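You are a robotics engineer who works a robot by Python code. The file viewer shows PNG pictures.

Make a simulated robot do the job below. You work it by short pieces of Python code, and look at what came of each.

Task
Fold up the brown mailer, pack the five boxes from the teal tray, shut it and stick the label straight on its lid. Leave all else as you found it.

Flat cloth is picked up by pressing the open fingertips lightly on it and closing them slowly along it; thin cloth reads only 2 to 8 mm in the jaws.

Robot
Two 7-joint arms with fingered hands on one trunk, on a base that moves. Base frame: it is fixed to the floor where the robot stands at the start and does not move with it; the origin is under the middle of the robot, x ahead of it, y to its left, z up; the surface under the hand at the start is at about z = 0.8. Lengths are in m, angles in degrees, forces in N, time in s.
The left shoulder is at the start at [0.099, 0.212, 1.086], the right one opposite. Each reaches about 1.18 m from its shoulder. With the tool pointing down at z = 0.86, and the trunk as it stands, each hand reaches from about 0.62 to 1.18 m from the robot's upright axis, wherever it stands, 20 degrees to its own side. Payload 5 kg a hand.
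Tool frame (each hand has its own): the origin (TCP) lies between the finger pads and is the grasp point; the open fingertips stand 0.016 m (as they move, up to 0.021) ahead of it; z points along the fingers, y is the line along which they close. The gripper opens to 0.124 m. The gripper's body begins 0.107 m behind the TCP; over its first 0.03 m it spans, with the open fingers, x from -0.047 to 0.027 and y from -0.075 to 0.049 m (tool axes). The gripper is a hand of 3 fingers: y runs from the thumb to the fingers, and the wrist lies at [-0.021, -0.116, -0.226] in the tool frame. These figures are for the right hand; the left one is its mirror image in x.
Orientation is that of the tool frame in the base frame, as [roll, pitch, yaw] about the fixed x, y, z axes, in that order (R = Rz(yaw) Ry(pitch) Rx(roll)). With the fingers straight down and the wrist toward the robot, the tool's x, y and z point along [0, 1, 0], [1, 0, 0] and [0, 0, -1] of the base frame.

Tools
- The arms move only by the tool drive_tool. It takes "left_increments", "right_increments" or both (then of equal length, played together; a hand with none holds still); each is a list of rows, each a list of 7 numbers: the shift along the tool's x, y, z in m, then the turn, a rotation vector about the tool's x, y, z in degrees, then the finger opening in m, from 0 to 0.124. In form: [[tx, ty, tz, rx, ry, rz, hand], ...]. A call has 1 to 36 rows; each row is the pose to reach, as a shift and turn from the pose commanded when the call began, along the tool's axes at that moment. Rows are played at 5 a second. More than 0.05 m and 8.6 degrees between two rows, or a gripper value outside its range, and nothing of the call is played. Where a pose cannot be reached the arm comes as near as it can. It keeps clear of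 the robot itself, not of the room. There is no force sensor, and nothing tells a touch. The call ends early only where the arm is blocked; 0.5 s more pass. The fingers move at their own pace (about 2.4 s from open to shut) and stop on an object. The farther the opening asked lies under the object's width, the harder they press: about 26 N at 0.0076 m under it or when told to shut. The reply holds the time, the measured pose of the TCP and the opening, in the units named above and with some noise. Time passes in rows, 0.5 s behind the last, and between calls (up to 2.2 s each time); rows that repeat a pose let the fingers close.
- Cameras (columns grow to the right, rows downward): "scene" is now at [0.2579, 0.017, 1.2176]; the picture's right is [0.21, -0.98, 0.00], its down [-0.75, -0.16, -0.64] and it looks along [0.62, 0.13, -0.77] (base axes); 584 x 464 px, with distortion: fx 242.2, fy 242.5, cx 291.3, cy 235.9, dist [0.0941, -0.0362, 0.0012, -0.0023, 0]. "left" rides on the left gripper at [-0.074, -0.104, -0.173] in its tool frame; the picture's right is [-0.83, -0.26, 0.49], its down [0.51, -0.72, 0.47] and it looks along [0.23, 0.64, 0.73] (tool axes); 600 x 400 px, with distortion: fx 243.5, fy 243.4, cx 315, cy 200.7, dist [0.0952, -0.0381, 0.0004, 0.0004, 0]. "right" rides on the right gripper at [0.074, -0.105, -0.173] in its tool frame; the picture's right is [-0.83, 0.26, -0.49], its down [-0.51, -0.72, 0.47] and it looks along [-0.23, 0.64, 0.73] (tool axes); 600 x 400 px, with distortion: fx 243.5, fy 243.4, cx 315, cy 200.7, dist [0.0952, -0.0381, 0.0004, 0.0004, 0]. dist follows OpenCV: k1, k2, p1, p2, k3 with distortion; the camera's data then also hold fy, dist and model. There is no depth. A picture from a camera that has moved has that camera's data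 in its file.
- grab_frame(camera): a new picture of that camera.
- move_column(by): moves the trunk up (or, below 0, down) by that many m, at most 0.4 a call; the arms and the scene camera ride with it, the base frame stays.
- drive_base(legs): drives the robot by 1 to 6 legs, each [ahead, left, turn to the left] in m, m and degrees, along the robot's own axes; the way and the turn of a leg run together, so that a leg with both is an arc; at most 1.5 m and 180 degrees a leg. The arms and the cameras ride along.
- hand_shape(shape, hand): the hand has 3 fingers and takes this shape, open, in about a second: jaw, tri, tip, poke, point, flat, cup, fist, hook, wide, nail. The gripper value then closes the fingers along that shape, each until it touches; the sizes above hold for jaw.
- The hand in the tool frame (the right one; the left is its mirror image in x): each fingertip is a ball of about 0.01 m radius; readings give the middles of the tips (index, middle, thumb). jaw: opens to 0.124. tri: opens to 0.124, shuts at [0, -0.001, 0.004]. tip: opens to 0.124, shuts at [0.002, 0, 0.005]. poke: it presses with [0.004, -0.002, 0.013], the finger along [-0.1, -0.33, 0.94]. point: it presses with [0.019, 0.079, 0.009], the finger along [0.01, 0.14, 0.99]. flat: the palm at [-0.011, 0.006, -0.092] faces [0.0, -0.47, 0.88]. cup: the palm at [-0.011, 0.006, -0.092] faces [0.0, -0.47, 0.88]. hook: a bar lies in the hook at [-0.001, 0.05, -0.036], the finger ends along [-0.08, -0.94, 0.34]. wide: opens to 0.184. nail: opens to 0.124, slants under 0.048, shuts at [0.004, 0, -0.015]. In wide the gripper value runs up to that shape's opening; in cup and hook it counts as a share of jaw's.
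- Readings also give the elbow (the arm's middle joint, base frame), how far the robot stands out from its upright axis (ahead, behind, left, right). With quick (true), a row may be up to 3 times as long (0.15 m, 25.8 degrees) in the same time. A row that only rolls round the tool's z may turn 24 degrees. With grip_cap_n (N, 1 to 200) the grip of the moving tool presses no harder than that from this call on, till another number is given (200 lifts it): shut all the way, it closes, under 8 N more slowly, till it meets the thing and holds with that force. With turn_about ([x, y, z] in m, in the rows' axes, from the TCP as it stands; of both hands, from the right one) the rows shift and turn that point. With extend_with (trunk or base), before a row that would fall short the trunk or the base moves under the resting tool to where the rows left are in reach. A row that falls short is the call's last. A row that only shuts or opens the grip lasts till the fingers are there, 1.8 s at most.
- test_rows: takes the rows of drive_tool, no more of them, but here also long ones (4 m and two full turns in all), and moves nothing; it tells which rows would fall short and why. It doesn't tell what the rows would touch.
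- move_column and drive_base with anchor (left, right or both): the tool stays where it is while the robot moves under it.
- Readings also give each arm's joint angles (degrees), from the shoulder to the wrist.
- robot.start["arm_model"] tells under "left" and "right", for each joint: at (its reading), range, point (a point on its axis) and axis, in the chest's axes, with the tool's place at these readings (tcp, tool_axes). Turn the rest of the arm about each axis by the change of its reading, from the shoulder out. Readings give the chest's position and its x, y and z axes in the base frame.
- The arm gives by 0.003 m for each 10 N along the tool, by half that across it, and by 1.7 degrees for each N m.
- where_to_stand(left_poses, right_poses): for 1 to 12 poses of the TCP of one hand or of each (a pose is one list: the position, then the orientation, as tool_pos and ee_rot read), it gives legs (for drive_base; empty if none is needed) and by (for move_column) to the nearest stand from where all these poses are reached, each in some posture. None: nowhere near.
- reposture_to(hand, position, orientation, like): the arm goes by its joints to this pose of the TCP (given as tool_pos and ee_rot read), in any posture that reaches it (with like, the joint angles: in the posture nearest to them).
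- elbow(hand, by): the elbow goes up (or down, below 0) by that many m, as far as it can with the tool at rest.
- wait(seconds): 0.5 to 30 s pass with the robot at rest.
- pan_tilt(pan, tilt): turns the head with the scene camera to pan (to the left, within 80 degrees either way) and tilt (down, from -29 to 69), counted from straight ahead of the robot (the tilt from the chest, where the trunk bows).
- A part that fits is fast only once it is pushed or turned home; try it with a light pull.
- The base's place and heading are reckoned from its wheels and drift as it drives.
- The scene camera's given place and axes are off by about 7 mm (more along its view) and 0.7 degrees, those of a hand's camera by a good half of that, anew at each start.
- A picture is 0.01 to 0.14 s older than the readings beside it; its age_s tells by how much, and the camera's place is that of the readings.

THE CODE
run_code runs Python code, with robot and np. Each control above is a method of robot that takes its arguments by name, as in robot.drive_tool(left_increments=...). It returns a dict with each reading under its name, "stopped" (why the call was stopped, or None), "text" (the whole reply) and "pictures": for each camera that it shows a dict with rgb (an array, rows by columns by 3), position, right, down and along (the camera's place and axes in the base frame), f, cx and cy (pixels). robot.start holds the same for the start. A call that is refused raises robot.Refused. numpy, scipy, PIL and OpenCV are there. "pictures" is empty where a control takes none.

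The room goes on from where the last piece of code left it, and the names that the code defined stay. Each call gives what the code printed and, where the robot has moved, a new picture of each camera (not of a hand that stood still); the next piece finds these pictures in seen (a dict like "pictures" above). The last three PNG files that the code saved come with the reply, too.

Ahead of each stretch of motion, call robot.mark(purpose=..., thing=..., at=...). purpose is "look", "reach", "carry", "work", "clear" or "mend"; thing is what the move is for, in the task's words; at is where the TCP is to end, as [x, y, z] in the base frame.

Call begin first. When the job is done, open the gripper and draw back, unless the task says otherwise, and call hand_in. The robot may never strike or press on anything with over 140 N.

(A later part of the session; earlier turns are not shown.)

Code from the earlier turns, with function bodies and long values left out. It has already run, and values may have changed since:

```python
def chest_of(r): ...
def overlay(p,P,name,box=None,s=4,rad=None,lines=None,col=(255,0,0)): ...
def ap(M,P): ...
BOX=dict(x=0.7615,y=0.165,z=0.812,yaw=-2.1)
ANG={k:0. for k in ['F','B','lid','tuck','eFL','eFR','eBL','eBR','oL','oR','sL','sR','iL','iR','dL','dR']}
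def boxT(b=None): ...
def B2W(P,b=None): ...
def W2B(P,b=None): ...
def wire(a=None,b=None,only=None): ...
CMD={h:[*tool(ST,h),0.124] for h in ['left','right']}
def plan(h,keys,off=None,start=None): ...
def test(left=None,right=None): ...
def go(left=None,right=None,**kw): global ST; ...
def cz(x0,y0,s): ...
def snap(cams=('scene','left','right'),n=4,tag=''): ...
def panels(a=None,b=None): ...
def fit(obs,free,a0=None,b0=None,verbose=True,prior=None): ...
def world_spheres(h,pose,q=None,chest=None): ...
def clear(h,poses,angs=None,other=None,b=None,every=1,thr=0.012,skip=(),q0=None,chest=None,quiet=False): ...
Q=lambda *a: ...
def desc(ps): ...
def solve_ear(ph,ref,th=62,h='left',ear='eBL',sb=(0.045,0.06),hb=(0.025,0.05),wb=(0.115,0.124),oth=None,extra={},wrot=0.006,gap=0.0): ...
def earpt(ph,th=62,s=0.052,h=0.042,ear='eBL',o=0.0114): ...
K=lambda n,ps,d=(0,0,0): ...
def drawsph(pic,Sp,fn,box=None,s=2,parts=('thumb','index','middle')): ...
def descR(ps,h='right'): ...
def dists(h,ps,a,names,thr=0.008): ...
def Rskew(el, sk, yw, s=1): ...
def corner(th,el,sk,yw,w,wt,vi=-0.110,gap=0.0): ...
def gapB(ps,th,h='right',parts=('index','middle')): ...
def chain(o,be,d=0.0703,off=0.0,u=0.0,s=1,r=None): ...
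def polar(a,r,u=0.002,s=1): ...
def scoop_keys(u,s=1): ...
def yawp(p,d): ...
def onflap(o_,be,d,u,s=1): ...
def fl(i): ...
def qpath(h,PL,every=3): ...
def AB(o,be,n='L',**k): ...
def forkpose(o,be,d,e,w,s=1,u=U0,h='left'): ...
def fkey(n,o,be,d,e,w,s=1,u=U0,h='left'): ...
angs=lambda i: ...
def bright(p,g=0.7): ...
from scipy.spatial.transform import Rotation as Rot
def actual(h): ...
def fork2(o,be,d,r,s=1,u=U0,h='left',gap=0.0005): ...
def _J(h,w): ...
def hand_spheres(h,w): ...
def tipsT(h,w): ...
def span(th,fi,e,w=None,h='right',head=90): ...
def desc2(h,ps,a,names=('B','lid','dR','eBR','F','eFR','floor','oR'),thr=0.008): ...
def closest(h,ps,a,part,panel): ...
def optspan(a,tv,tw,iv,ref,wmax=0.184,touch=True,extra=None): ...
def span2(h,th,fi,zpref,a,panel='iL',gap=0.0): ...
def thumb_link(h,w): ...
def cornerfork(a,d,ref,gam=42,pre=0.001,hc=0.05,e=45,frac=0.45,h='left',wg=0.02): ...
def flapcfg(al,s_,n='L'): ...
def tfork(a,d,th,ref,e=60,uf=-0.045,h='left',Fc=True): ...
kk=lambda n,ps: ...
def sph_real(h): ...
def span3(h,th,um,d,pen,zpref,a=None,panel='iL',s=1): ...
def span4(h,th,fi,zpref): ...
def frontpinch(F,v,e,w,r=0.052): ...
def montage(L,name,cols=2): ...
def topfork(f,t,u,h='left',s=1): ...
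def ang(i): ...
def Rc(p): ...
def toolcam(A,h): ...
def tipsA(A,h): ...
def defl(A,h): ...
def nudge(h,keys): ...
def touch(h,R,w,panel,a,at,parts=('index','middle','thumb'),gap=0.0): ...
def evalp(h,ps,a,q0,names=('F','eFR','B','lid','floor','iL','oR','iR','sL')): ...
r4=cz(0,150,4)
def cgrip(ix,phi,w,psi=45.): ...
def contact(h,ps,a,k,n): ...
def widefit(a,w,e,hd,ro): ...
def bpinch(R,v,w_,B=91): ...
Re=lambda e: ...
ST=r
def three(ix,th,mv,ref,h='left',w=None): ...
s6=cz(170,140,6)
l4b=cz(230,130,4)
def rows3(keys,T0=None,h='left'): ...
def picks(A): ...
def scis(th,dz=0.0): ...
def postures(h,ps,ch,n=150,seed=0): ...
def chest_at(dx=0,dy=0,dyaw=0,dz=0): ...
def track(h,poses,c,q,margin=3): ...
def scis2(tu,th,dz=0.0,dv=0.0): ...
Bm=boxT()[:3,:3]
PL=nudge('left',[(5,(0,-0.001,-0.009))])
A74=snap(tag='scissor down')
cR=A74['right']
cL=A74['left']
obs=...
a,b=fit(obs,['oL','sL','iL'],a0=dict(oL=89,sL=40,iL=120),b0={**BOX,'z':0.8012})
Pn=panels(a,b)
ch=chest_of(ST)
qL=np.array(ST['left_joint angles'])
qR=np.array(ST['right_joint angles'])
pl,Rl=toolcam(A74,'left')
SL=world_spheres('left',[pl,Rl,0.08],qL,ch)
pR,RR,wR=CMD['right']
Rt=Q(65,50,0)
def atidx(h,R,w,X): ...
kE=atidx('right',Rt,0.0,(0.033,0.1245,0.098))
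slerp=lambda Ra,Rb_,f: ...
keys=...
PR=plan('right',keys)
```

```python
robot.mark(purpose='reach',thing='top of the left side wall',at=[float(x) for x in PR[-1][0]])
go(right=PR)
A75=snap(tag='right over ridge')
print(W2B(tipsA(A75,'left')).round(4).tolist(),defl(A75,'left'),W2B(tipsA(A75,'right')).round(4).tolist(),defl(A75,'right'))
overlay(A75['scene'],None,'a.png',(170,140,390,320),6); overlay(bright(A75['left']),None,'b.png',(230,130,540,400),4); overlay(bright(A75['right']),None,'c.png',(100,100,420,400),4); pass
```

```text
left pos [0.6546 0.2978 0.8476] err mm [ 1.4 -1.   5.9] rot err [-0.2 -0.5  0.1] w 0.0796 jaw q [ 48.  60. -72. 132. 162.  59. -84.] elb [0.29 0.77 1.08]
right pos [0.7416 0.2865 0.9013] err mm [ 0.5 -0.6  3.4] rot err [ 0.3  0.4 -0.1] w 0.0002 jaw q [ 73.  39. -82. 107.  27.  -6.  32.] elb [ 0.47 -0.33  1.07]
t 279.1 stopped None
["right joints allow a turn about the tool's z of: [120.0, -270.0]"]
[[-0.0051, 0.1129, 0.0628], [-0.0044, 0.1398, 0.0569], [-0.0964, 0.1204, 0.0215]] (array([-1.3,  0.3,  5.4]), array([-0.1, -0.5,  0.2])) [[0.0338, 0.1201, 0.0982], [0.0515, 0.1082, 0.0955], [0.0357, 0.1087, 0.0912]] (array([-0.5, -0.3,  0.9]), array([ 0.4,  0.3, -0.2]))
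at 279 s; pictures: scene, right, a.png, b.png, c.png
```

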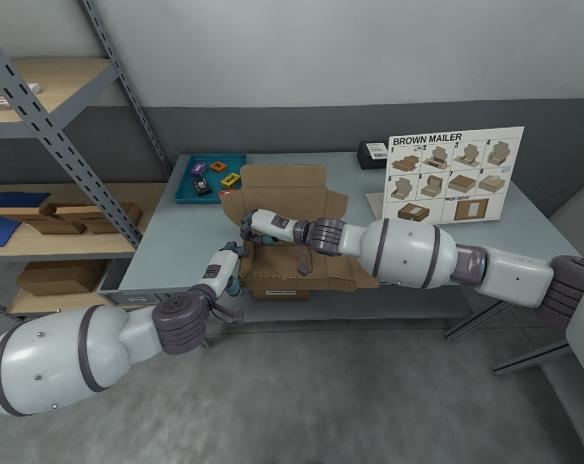

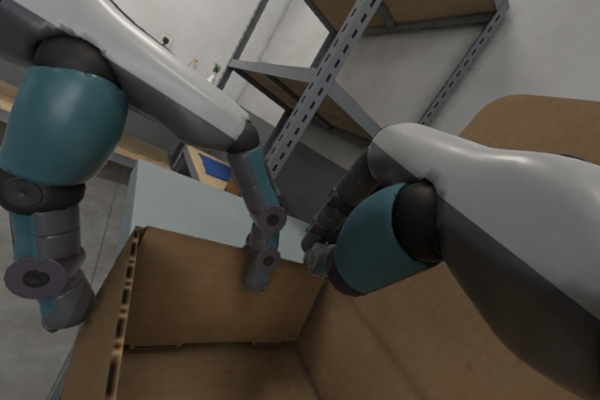

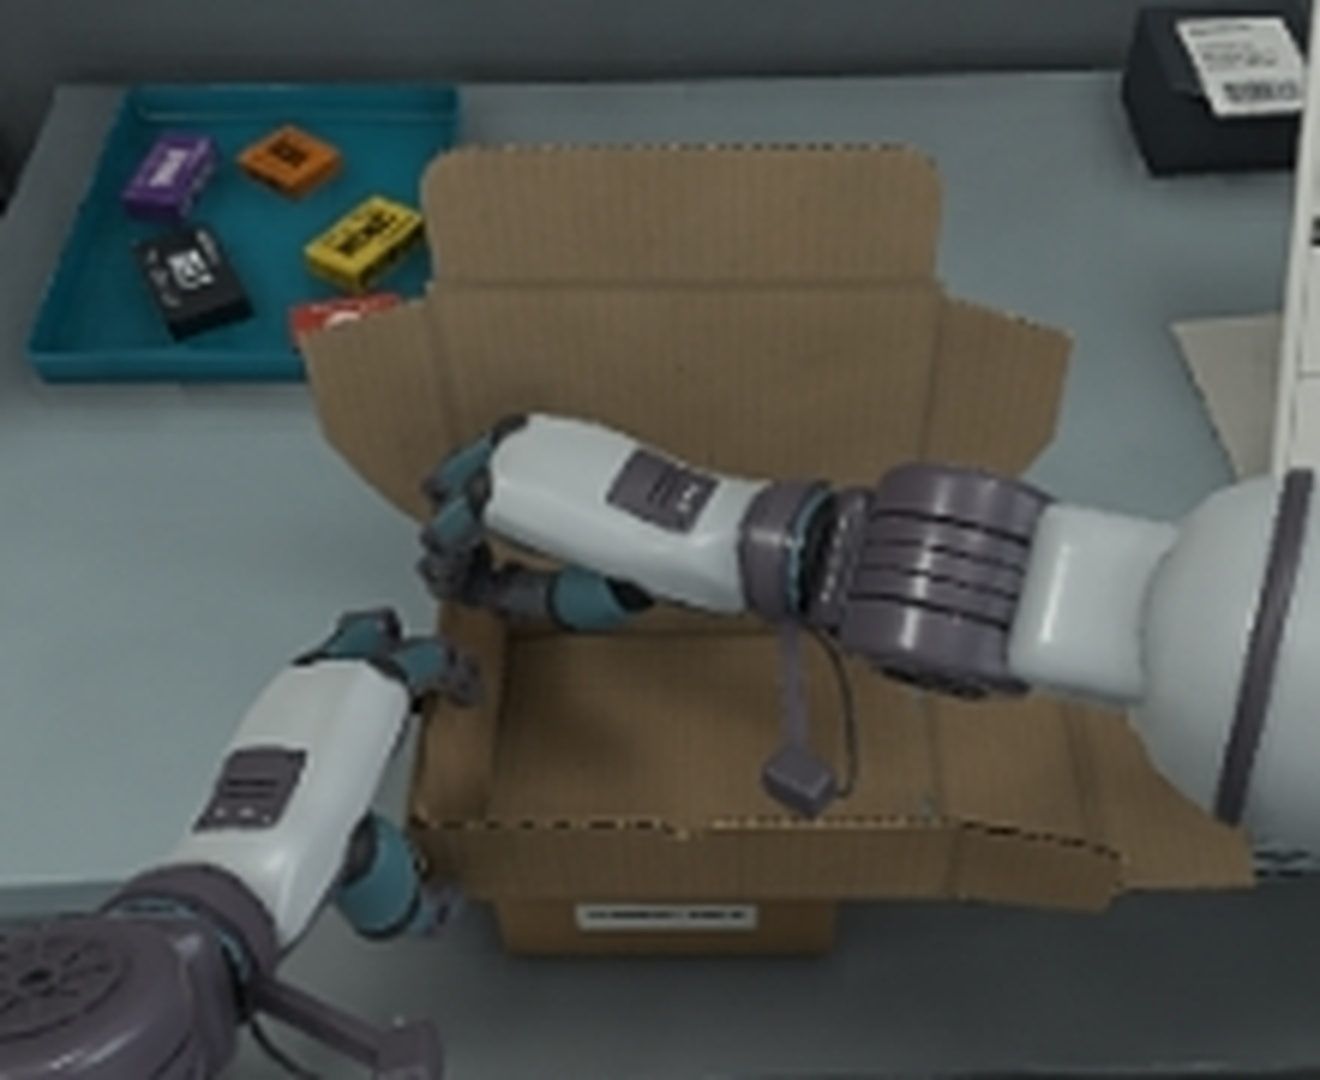

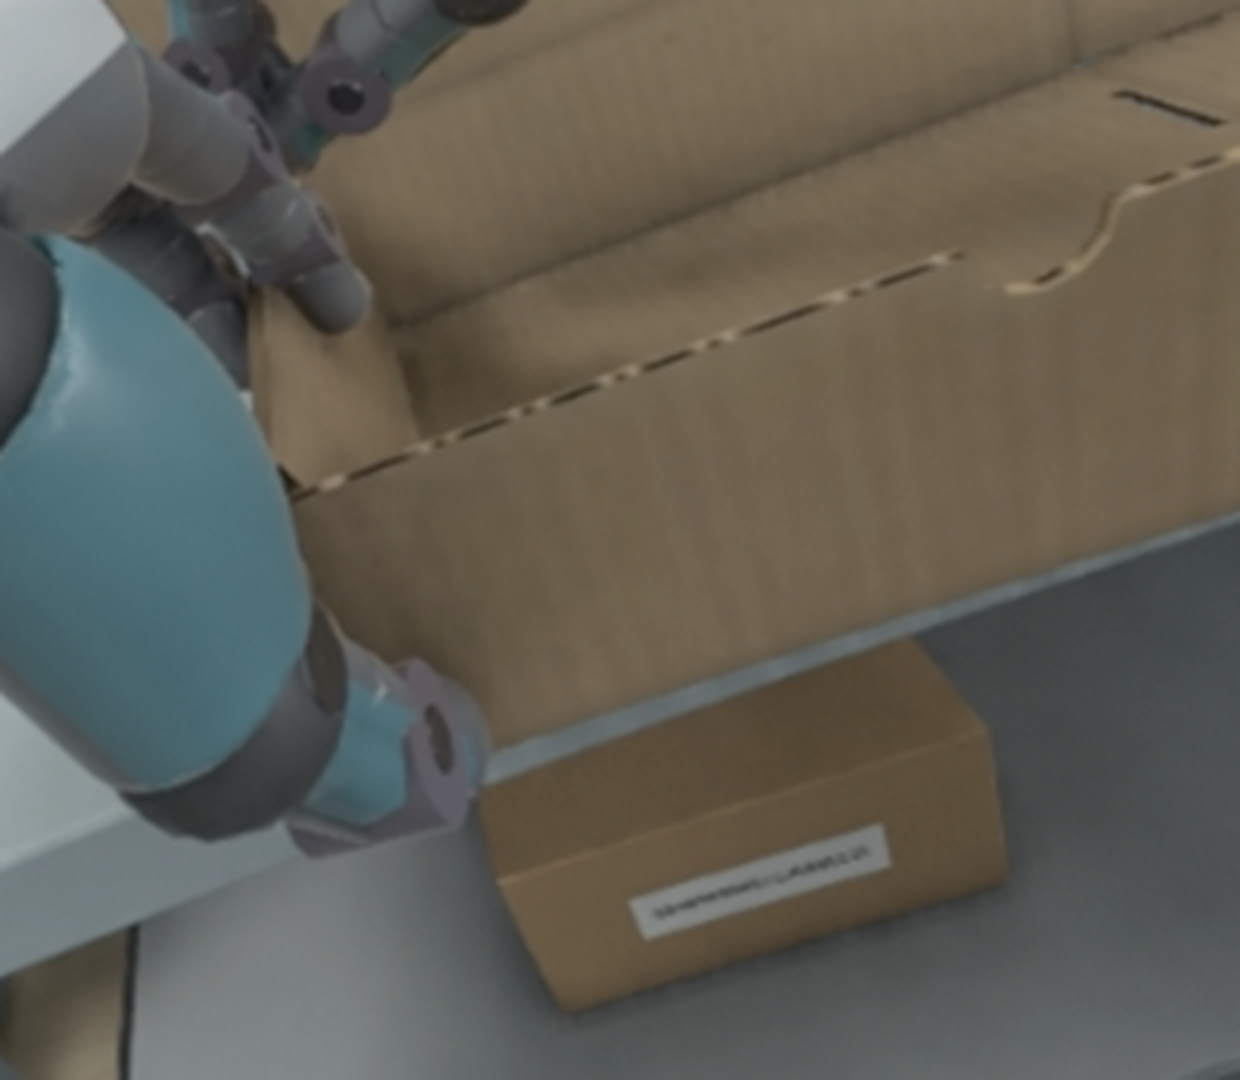

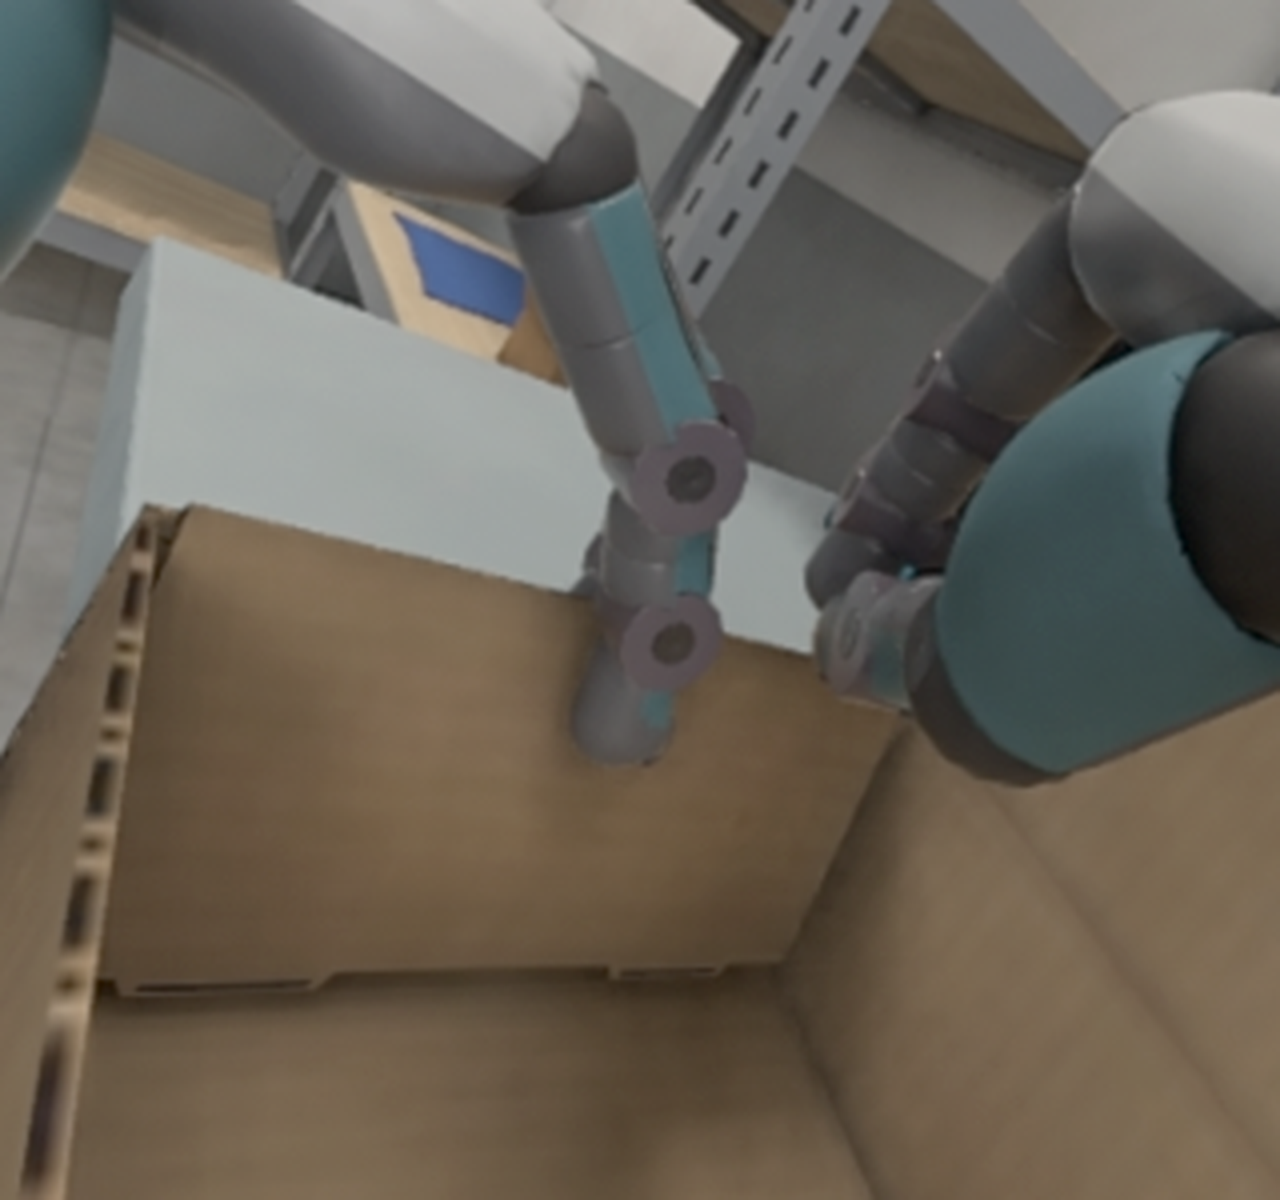

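```python
cR=A75['right']; c4=cz(100,100,4)
oR_=[(cR,'iL',(-.079,.209,-.0028),c4(192,505)),(cR,'iL',((-.079,.209,-.0028),(.079,.209,-.0028)),c4(800,652)),(cR,'iL',(.0757,.2793,-.0028),c4(780,962)),(cR,'iL',(-.029,.2793,-.0028),c4(335,973)),(cR,'iL',(-.058,.2793,-.0028),c4(114,979)),(cR,'iL',(.029,.2793,-.0028),c4(608,966)),(cR,'iL',(.058,.2793,-.0028),c4(724,963)),(cR,'F',(-.155,.1262,-.0014),c4(150,510)),(cR,'F',((-.155,.12,-.0014),(-.155,0,-.0014)),c4(45,1130)),(cR,'floor',((.0804,.12),(.0804,-.12)),c4(868,1190))]
a,b=fit(oR_,['x','y','z','yaw','F','sL','iL'],a0=dict(oL=88),b0={**BOX,'z':0.8015},prior=0.15); Pn=panels(a,b)
TR=tipsA(A75,'right'); print(W2B(TR,b).round(4).tolist()); print(W2B(ap(Pn['sL'][0],[[0,.202,-.0014],[0,.209,-.0014]]),b), W2B(ap(Pn['iL'][0],[[0,.2822,-.0014]]),b))
print(ST['right_fingertips'], W2B(tipsA(A75,'left'),b).round(4).tolist())
overlay(bright(cR),np.r_[TR,tipsA(A75,'left')],'c.png',(100,180,380,400),5,0.0085,lines=wire(a,b)); pass
```

```text
{'x': (np.float64(0.701), np.float64(1.4)), 'y': (np.float64(0.1779), np.float64(3.7)), 'z': (np.float64(0.8013), np.float64(2.0)), 'yaw': (np.float64(-0.5045), np.float64(0.3)), 'F': (np.float64(90.4), np.float64(0.8)), 'sL': (np.float64(55.6), np.float64(7.5)), 'iL': (np.float64(109.1), np.float64(8.1))}
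res [2.9 0.4 1.2 2.7 2.2 2.3 0.6 2.1 0.1 0.5]
[[0.0368, 0.1186, 0.0996], [0.0546, 0.1066, 0.0969], [0.0388, 0.1072, 0.0927]]
[[0.     0.1315 0.0716]
 [0.     0.1259 0.0757]] [[0.     0.1041 0.0058]]
[[0.0057, 0.007, 0.0034], [-0.0155, 0.0029, 0.0032], [-0.001, -0.0047, 0.0025]] [[-0.002, 0.1114, 0.0642], [-0.0013, 0.1382, 0.0583], [-0.0933, 0.1189, 0.023]]
at 279 s; pictures: c.png
```

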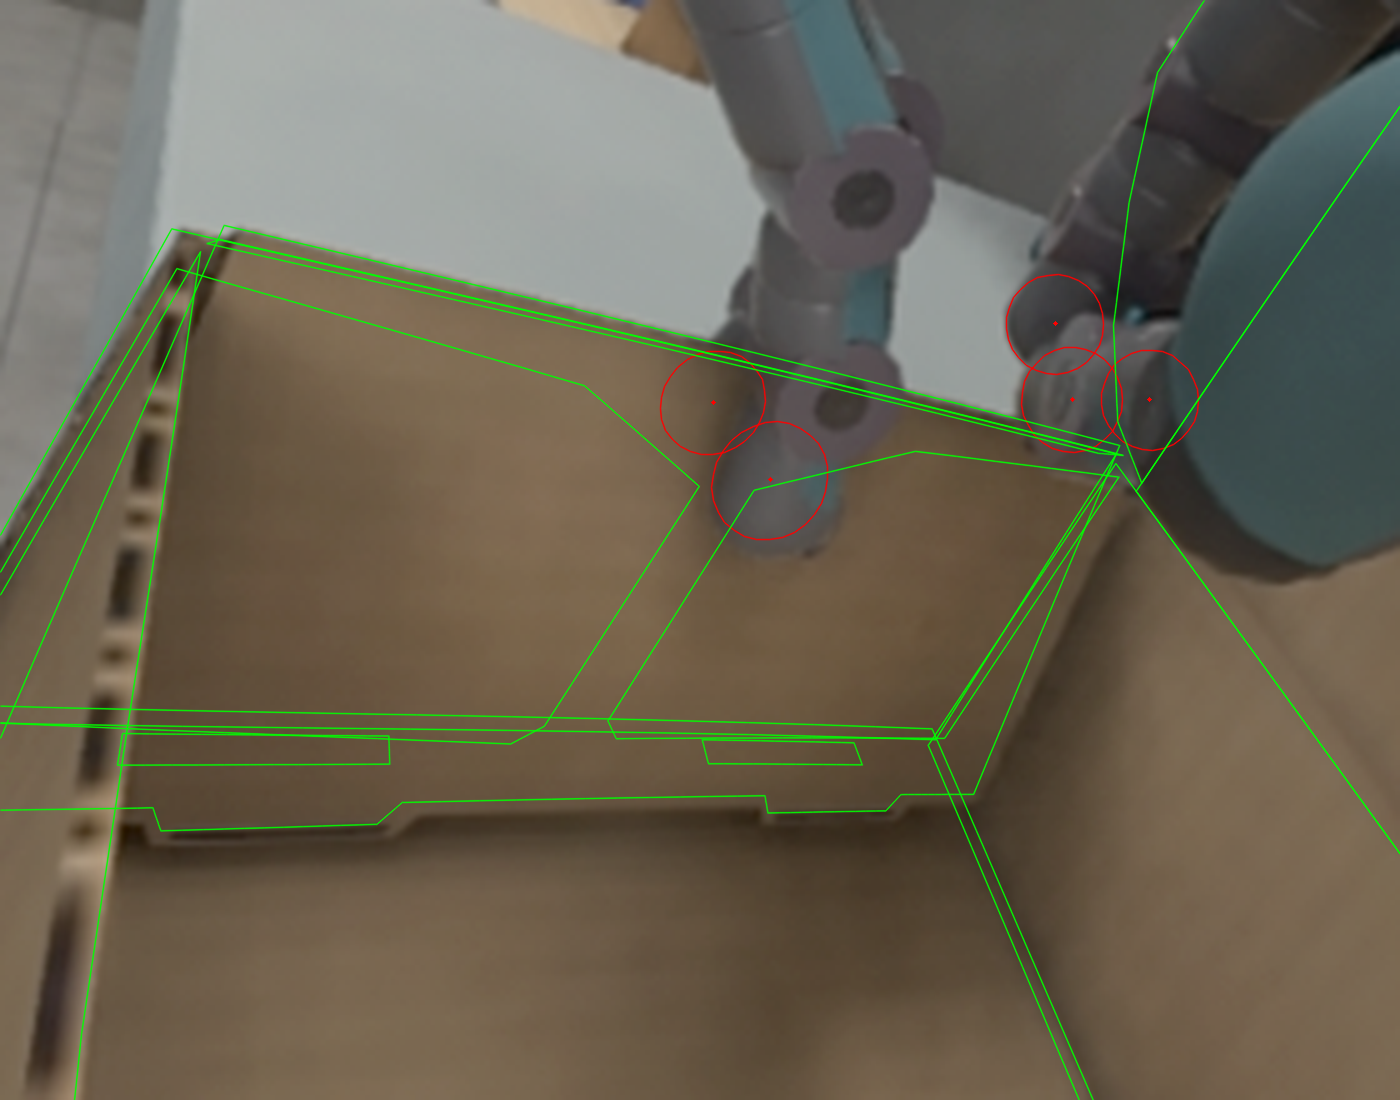

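```python
i0=W2B(TR[0]); 
PR=nudge('right',[(3,np.array([0.033,0.128,0.087])-i0),(5,np.array([0.033,0.1245,0.074])-i0)])
robot.mark(purpose='work',thing='top of the left side wall',at=[float(x) for x in PR[-1][0]])
go(right=PR)
A76=snap(tag='right press ridge')
print(W2B(tipsA(A76,'left')).round(4).tolist(),defl(A76,'left'),W2B(tipsA(A76,'right')).round(4).tolist(),defl(A76,'right'))
overlay(A76['scene'],None,'a.png',(170,140,390,320),6); overlay(bright(A76['left']),None,'b.png',(230,130,540,400),4); overlay(bright(A76['right']),None,'c.png',(100,100,420,400),4); pass
```

```text
left pos [0.6545 0.2989 0.8458] err mm [1.3 0.1 4.1] rot err [-0.2 -0.3  0.3] w 0.0796 jaw q [ 48.  60. -72. 132. 162.  60. -84.] elb [0.29 0.77 1.08]
right pos [0.7406 0.293  0.8846] err mm [ 0.2  1.5 10.8] rot err [ 0.9  0.1 -0. ] w 0.0002 jaw q [ 71.  38. -82. 105.  26.  -5.  31.] elb [ 0.47 -0.32  1.06]
t 281.2 stopped None
["right joints allow a turn about the tool's z of: [110.0, -270.0]"]
[[-0.0047, 0.1129, 0.0617], [-0.0041, 0.1397, 0.0558], [-0.0961, 0.1201, 0.0207]] (array([-1. ,  0.1,  4.5]), array([-0.1, -0.3,  0.3])) [[0.0309, 0.1279, 0.0827], [0.0523, 0.1152, 0.0826], [0.0343, 0.1144, 0.0776]] (array([-0.3, -0.2, 10.6]), array([ 0.9,  0.1, -0. ]))
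at 281 s; pictures: scene, right, a.png, b.png, c.png
```

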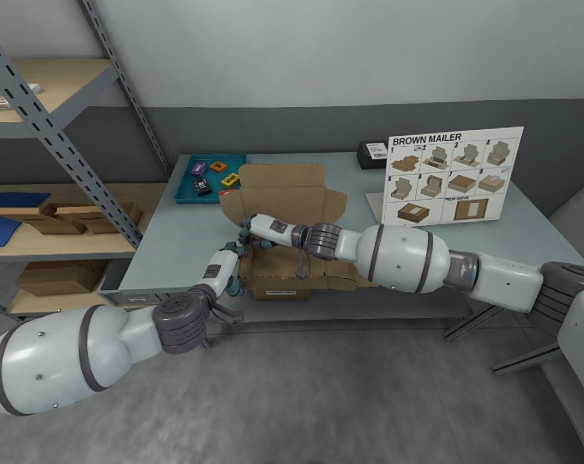

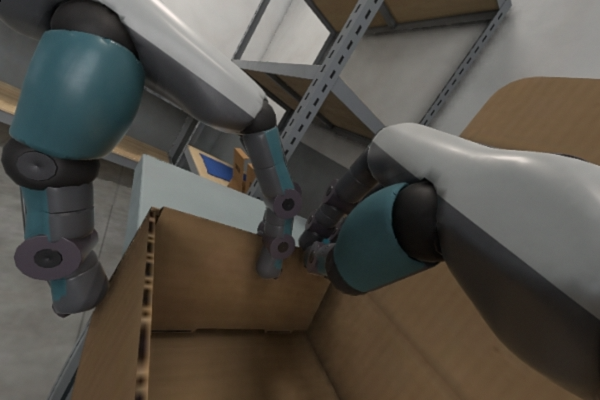

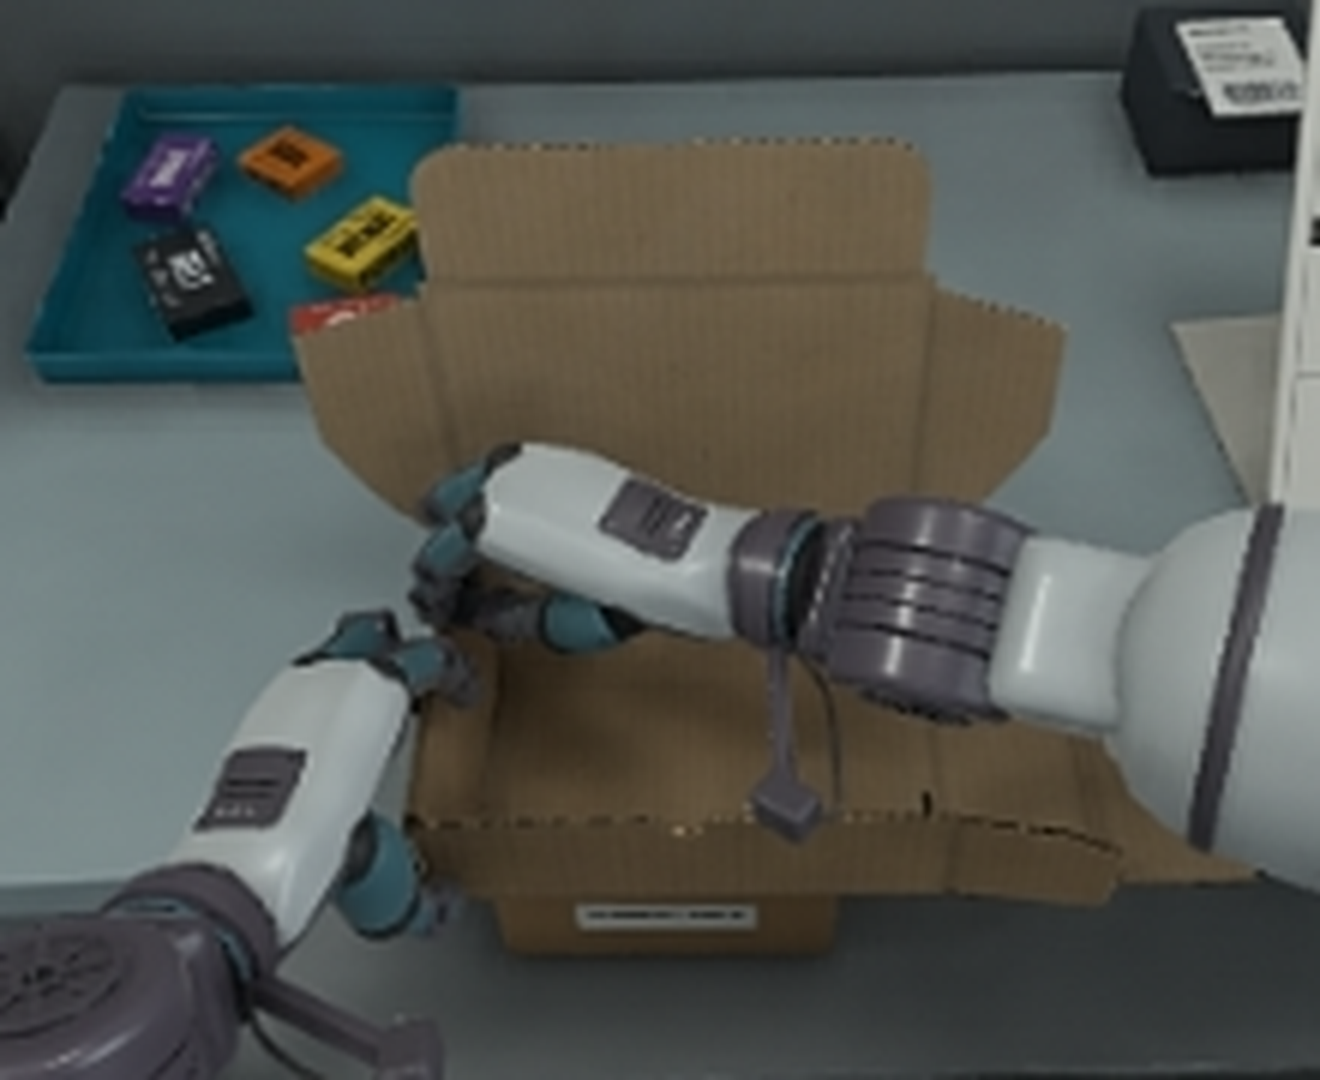

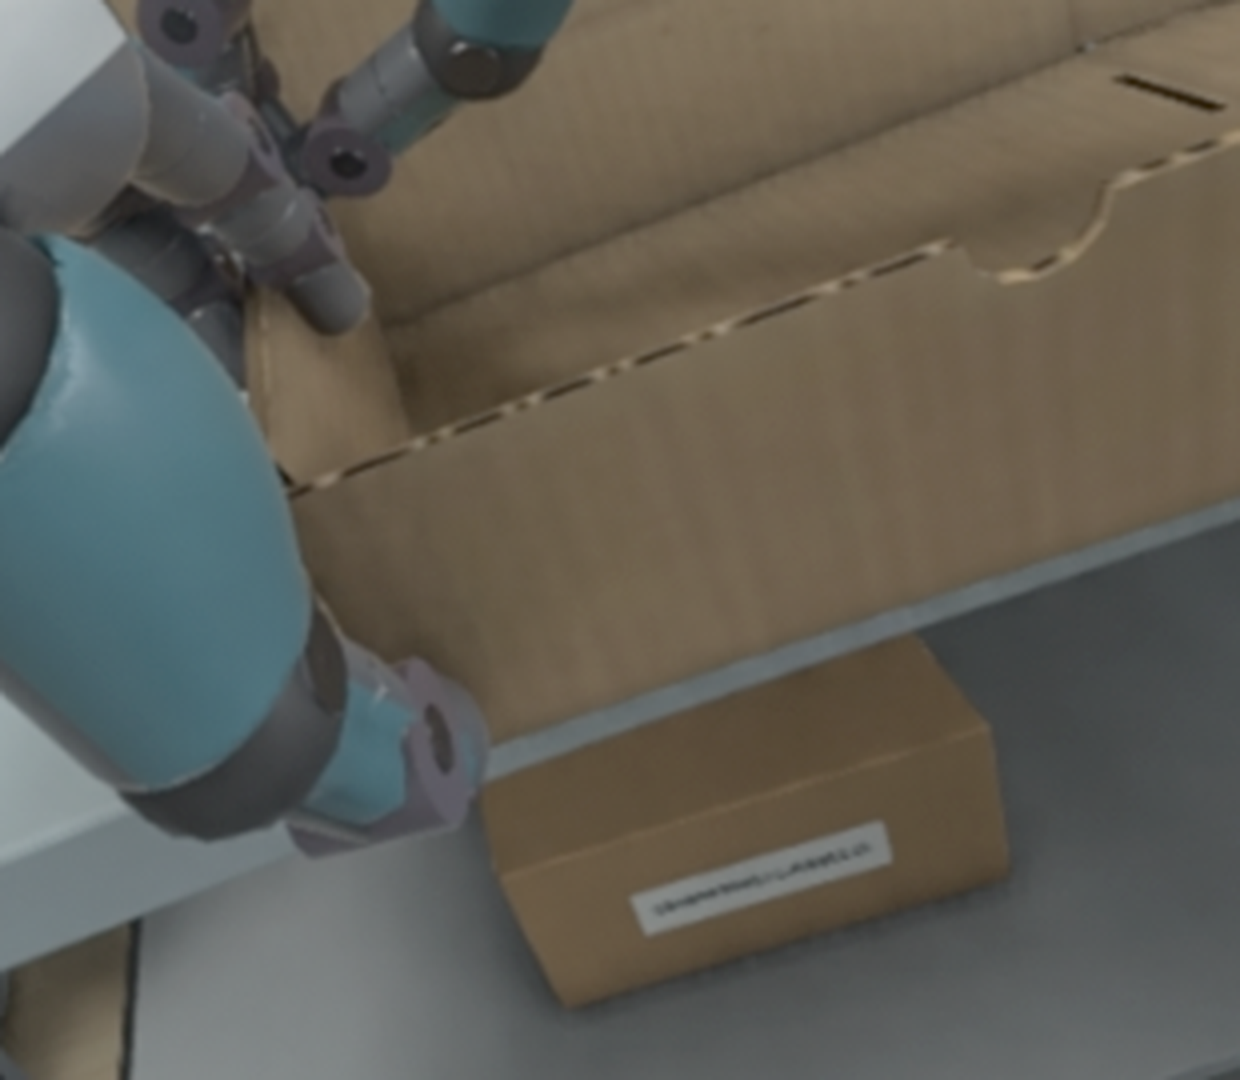

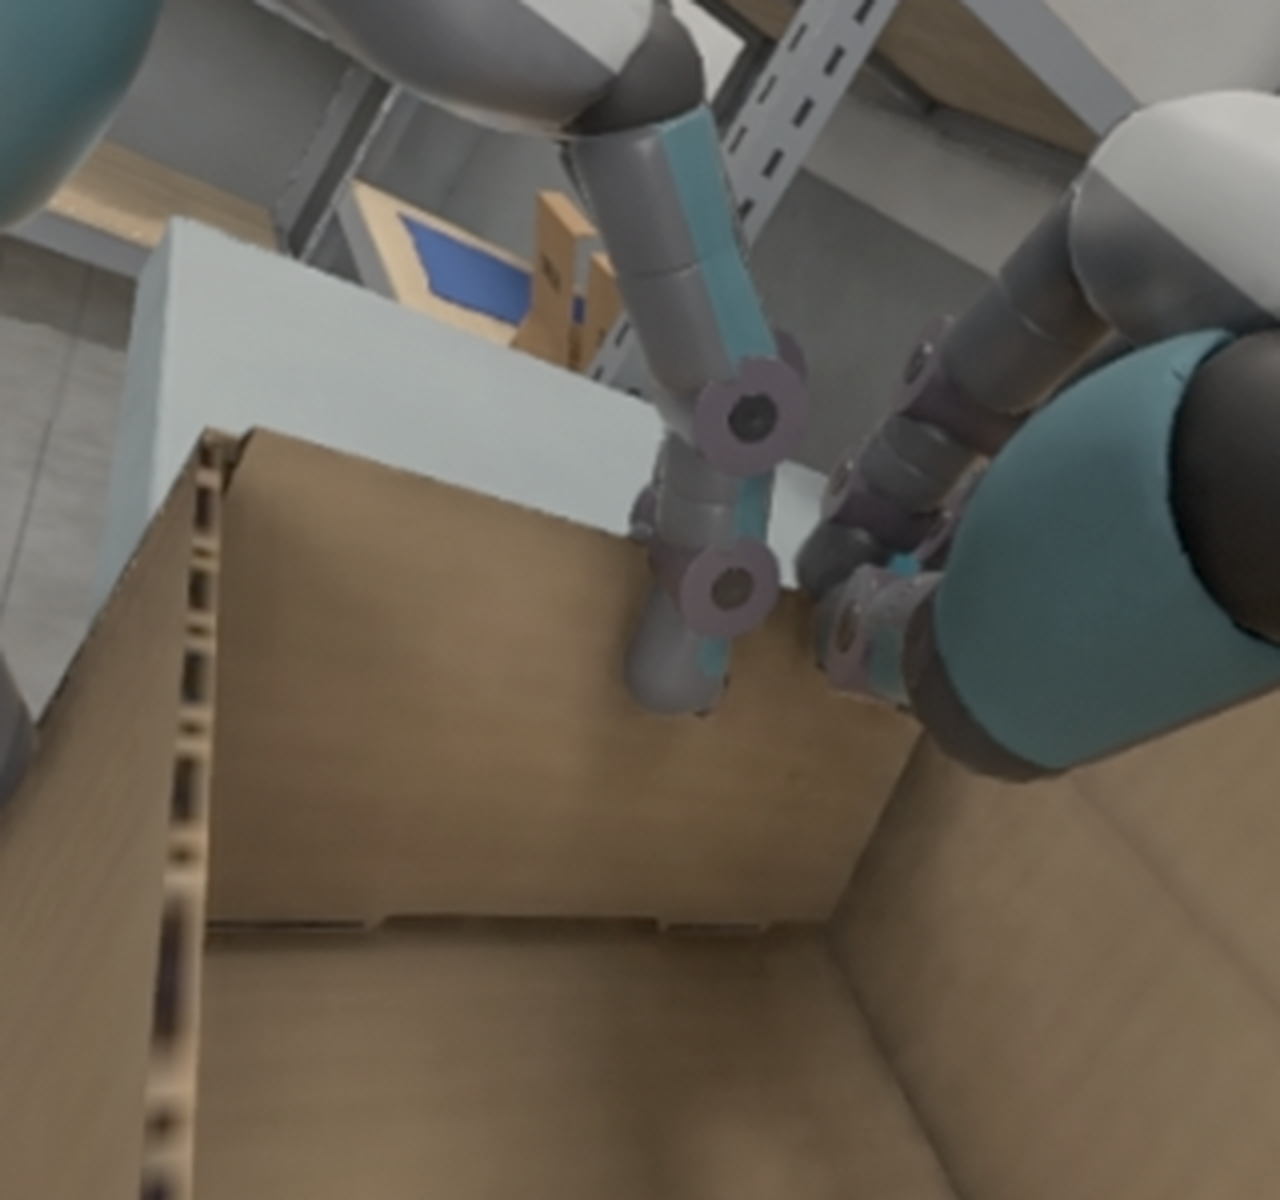

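```python
PR=nudge('right',[(4,(0,-0.0035,0.0))]); PL=nudge('left',[(4,(0,0.0025,0.0))])
robot.mark(purpose='work',thing='left inner wall of the brown mailer',at=[float(x) for x in PR[-1][0]])
go(left=PL,right=PR)
A77=snap(tag='press out')
def st2(A): print(W2B(tipsA(A,'left')).round(4).tolist(),defl(A,'left'),'\n',W2B(tipsA(A,'right')).round(4).tolist(),defl(A,'right'))
st2(A77)
overlay(A77['scene'],None,'a.png',(170,140,390,320),6); overlay(bright(A77['left']),None,'b.png',(230,130,540,400),4); overlay(bright(A77['right']),None,'c.png',(100,100,420,400),4); pass
```

```text
left pos [0.6536 0.2991 0.8458] err mm [ 0.4 -2.2  4.1] rot err [-0.1 -0.3  0.1] w 0.0797 jaw q [ 49.  60. -72. 132. 162.  59. -84.] elb [0.29 0.77 1.08]
right pos [0.7408 0.2901 0.8833] err mm [0.4 2.1 9.5] rot err [ 1.   0.2 -0. ] w 0.0002 jaw q [ 71.  38. -82. 105.  26.  -5.  31.] elb [ 0.46 -0.32  1.06]
t 282.3 stopped None
["left joints allow a turn about the tool's z of: [300.0, -10.0]", "right joints allow a turn about the tool's z of: [110.0, -270.0]"]
[[-0.0044, 0.1133, 0.0617], [-0.0037, 0.1402, 0.0557], [-0.0958, 0.121, 0.0205]] (array([-0.7, -1.7,  4.3]), array([-0.1, -0.4,  0. ])) 
 [[0.0309, 0.1277, 0.0831], [0.0512, 0.1145, 0.0815], [0.0332, 0.1132, 0.0775]] (array([-0.8,  2.3,  9.5]), array([1. , 0.2, 0. ]))
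at 282 s; pictures: scene, a.png, b.png, c.png
```

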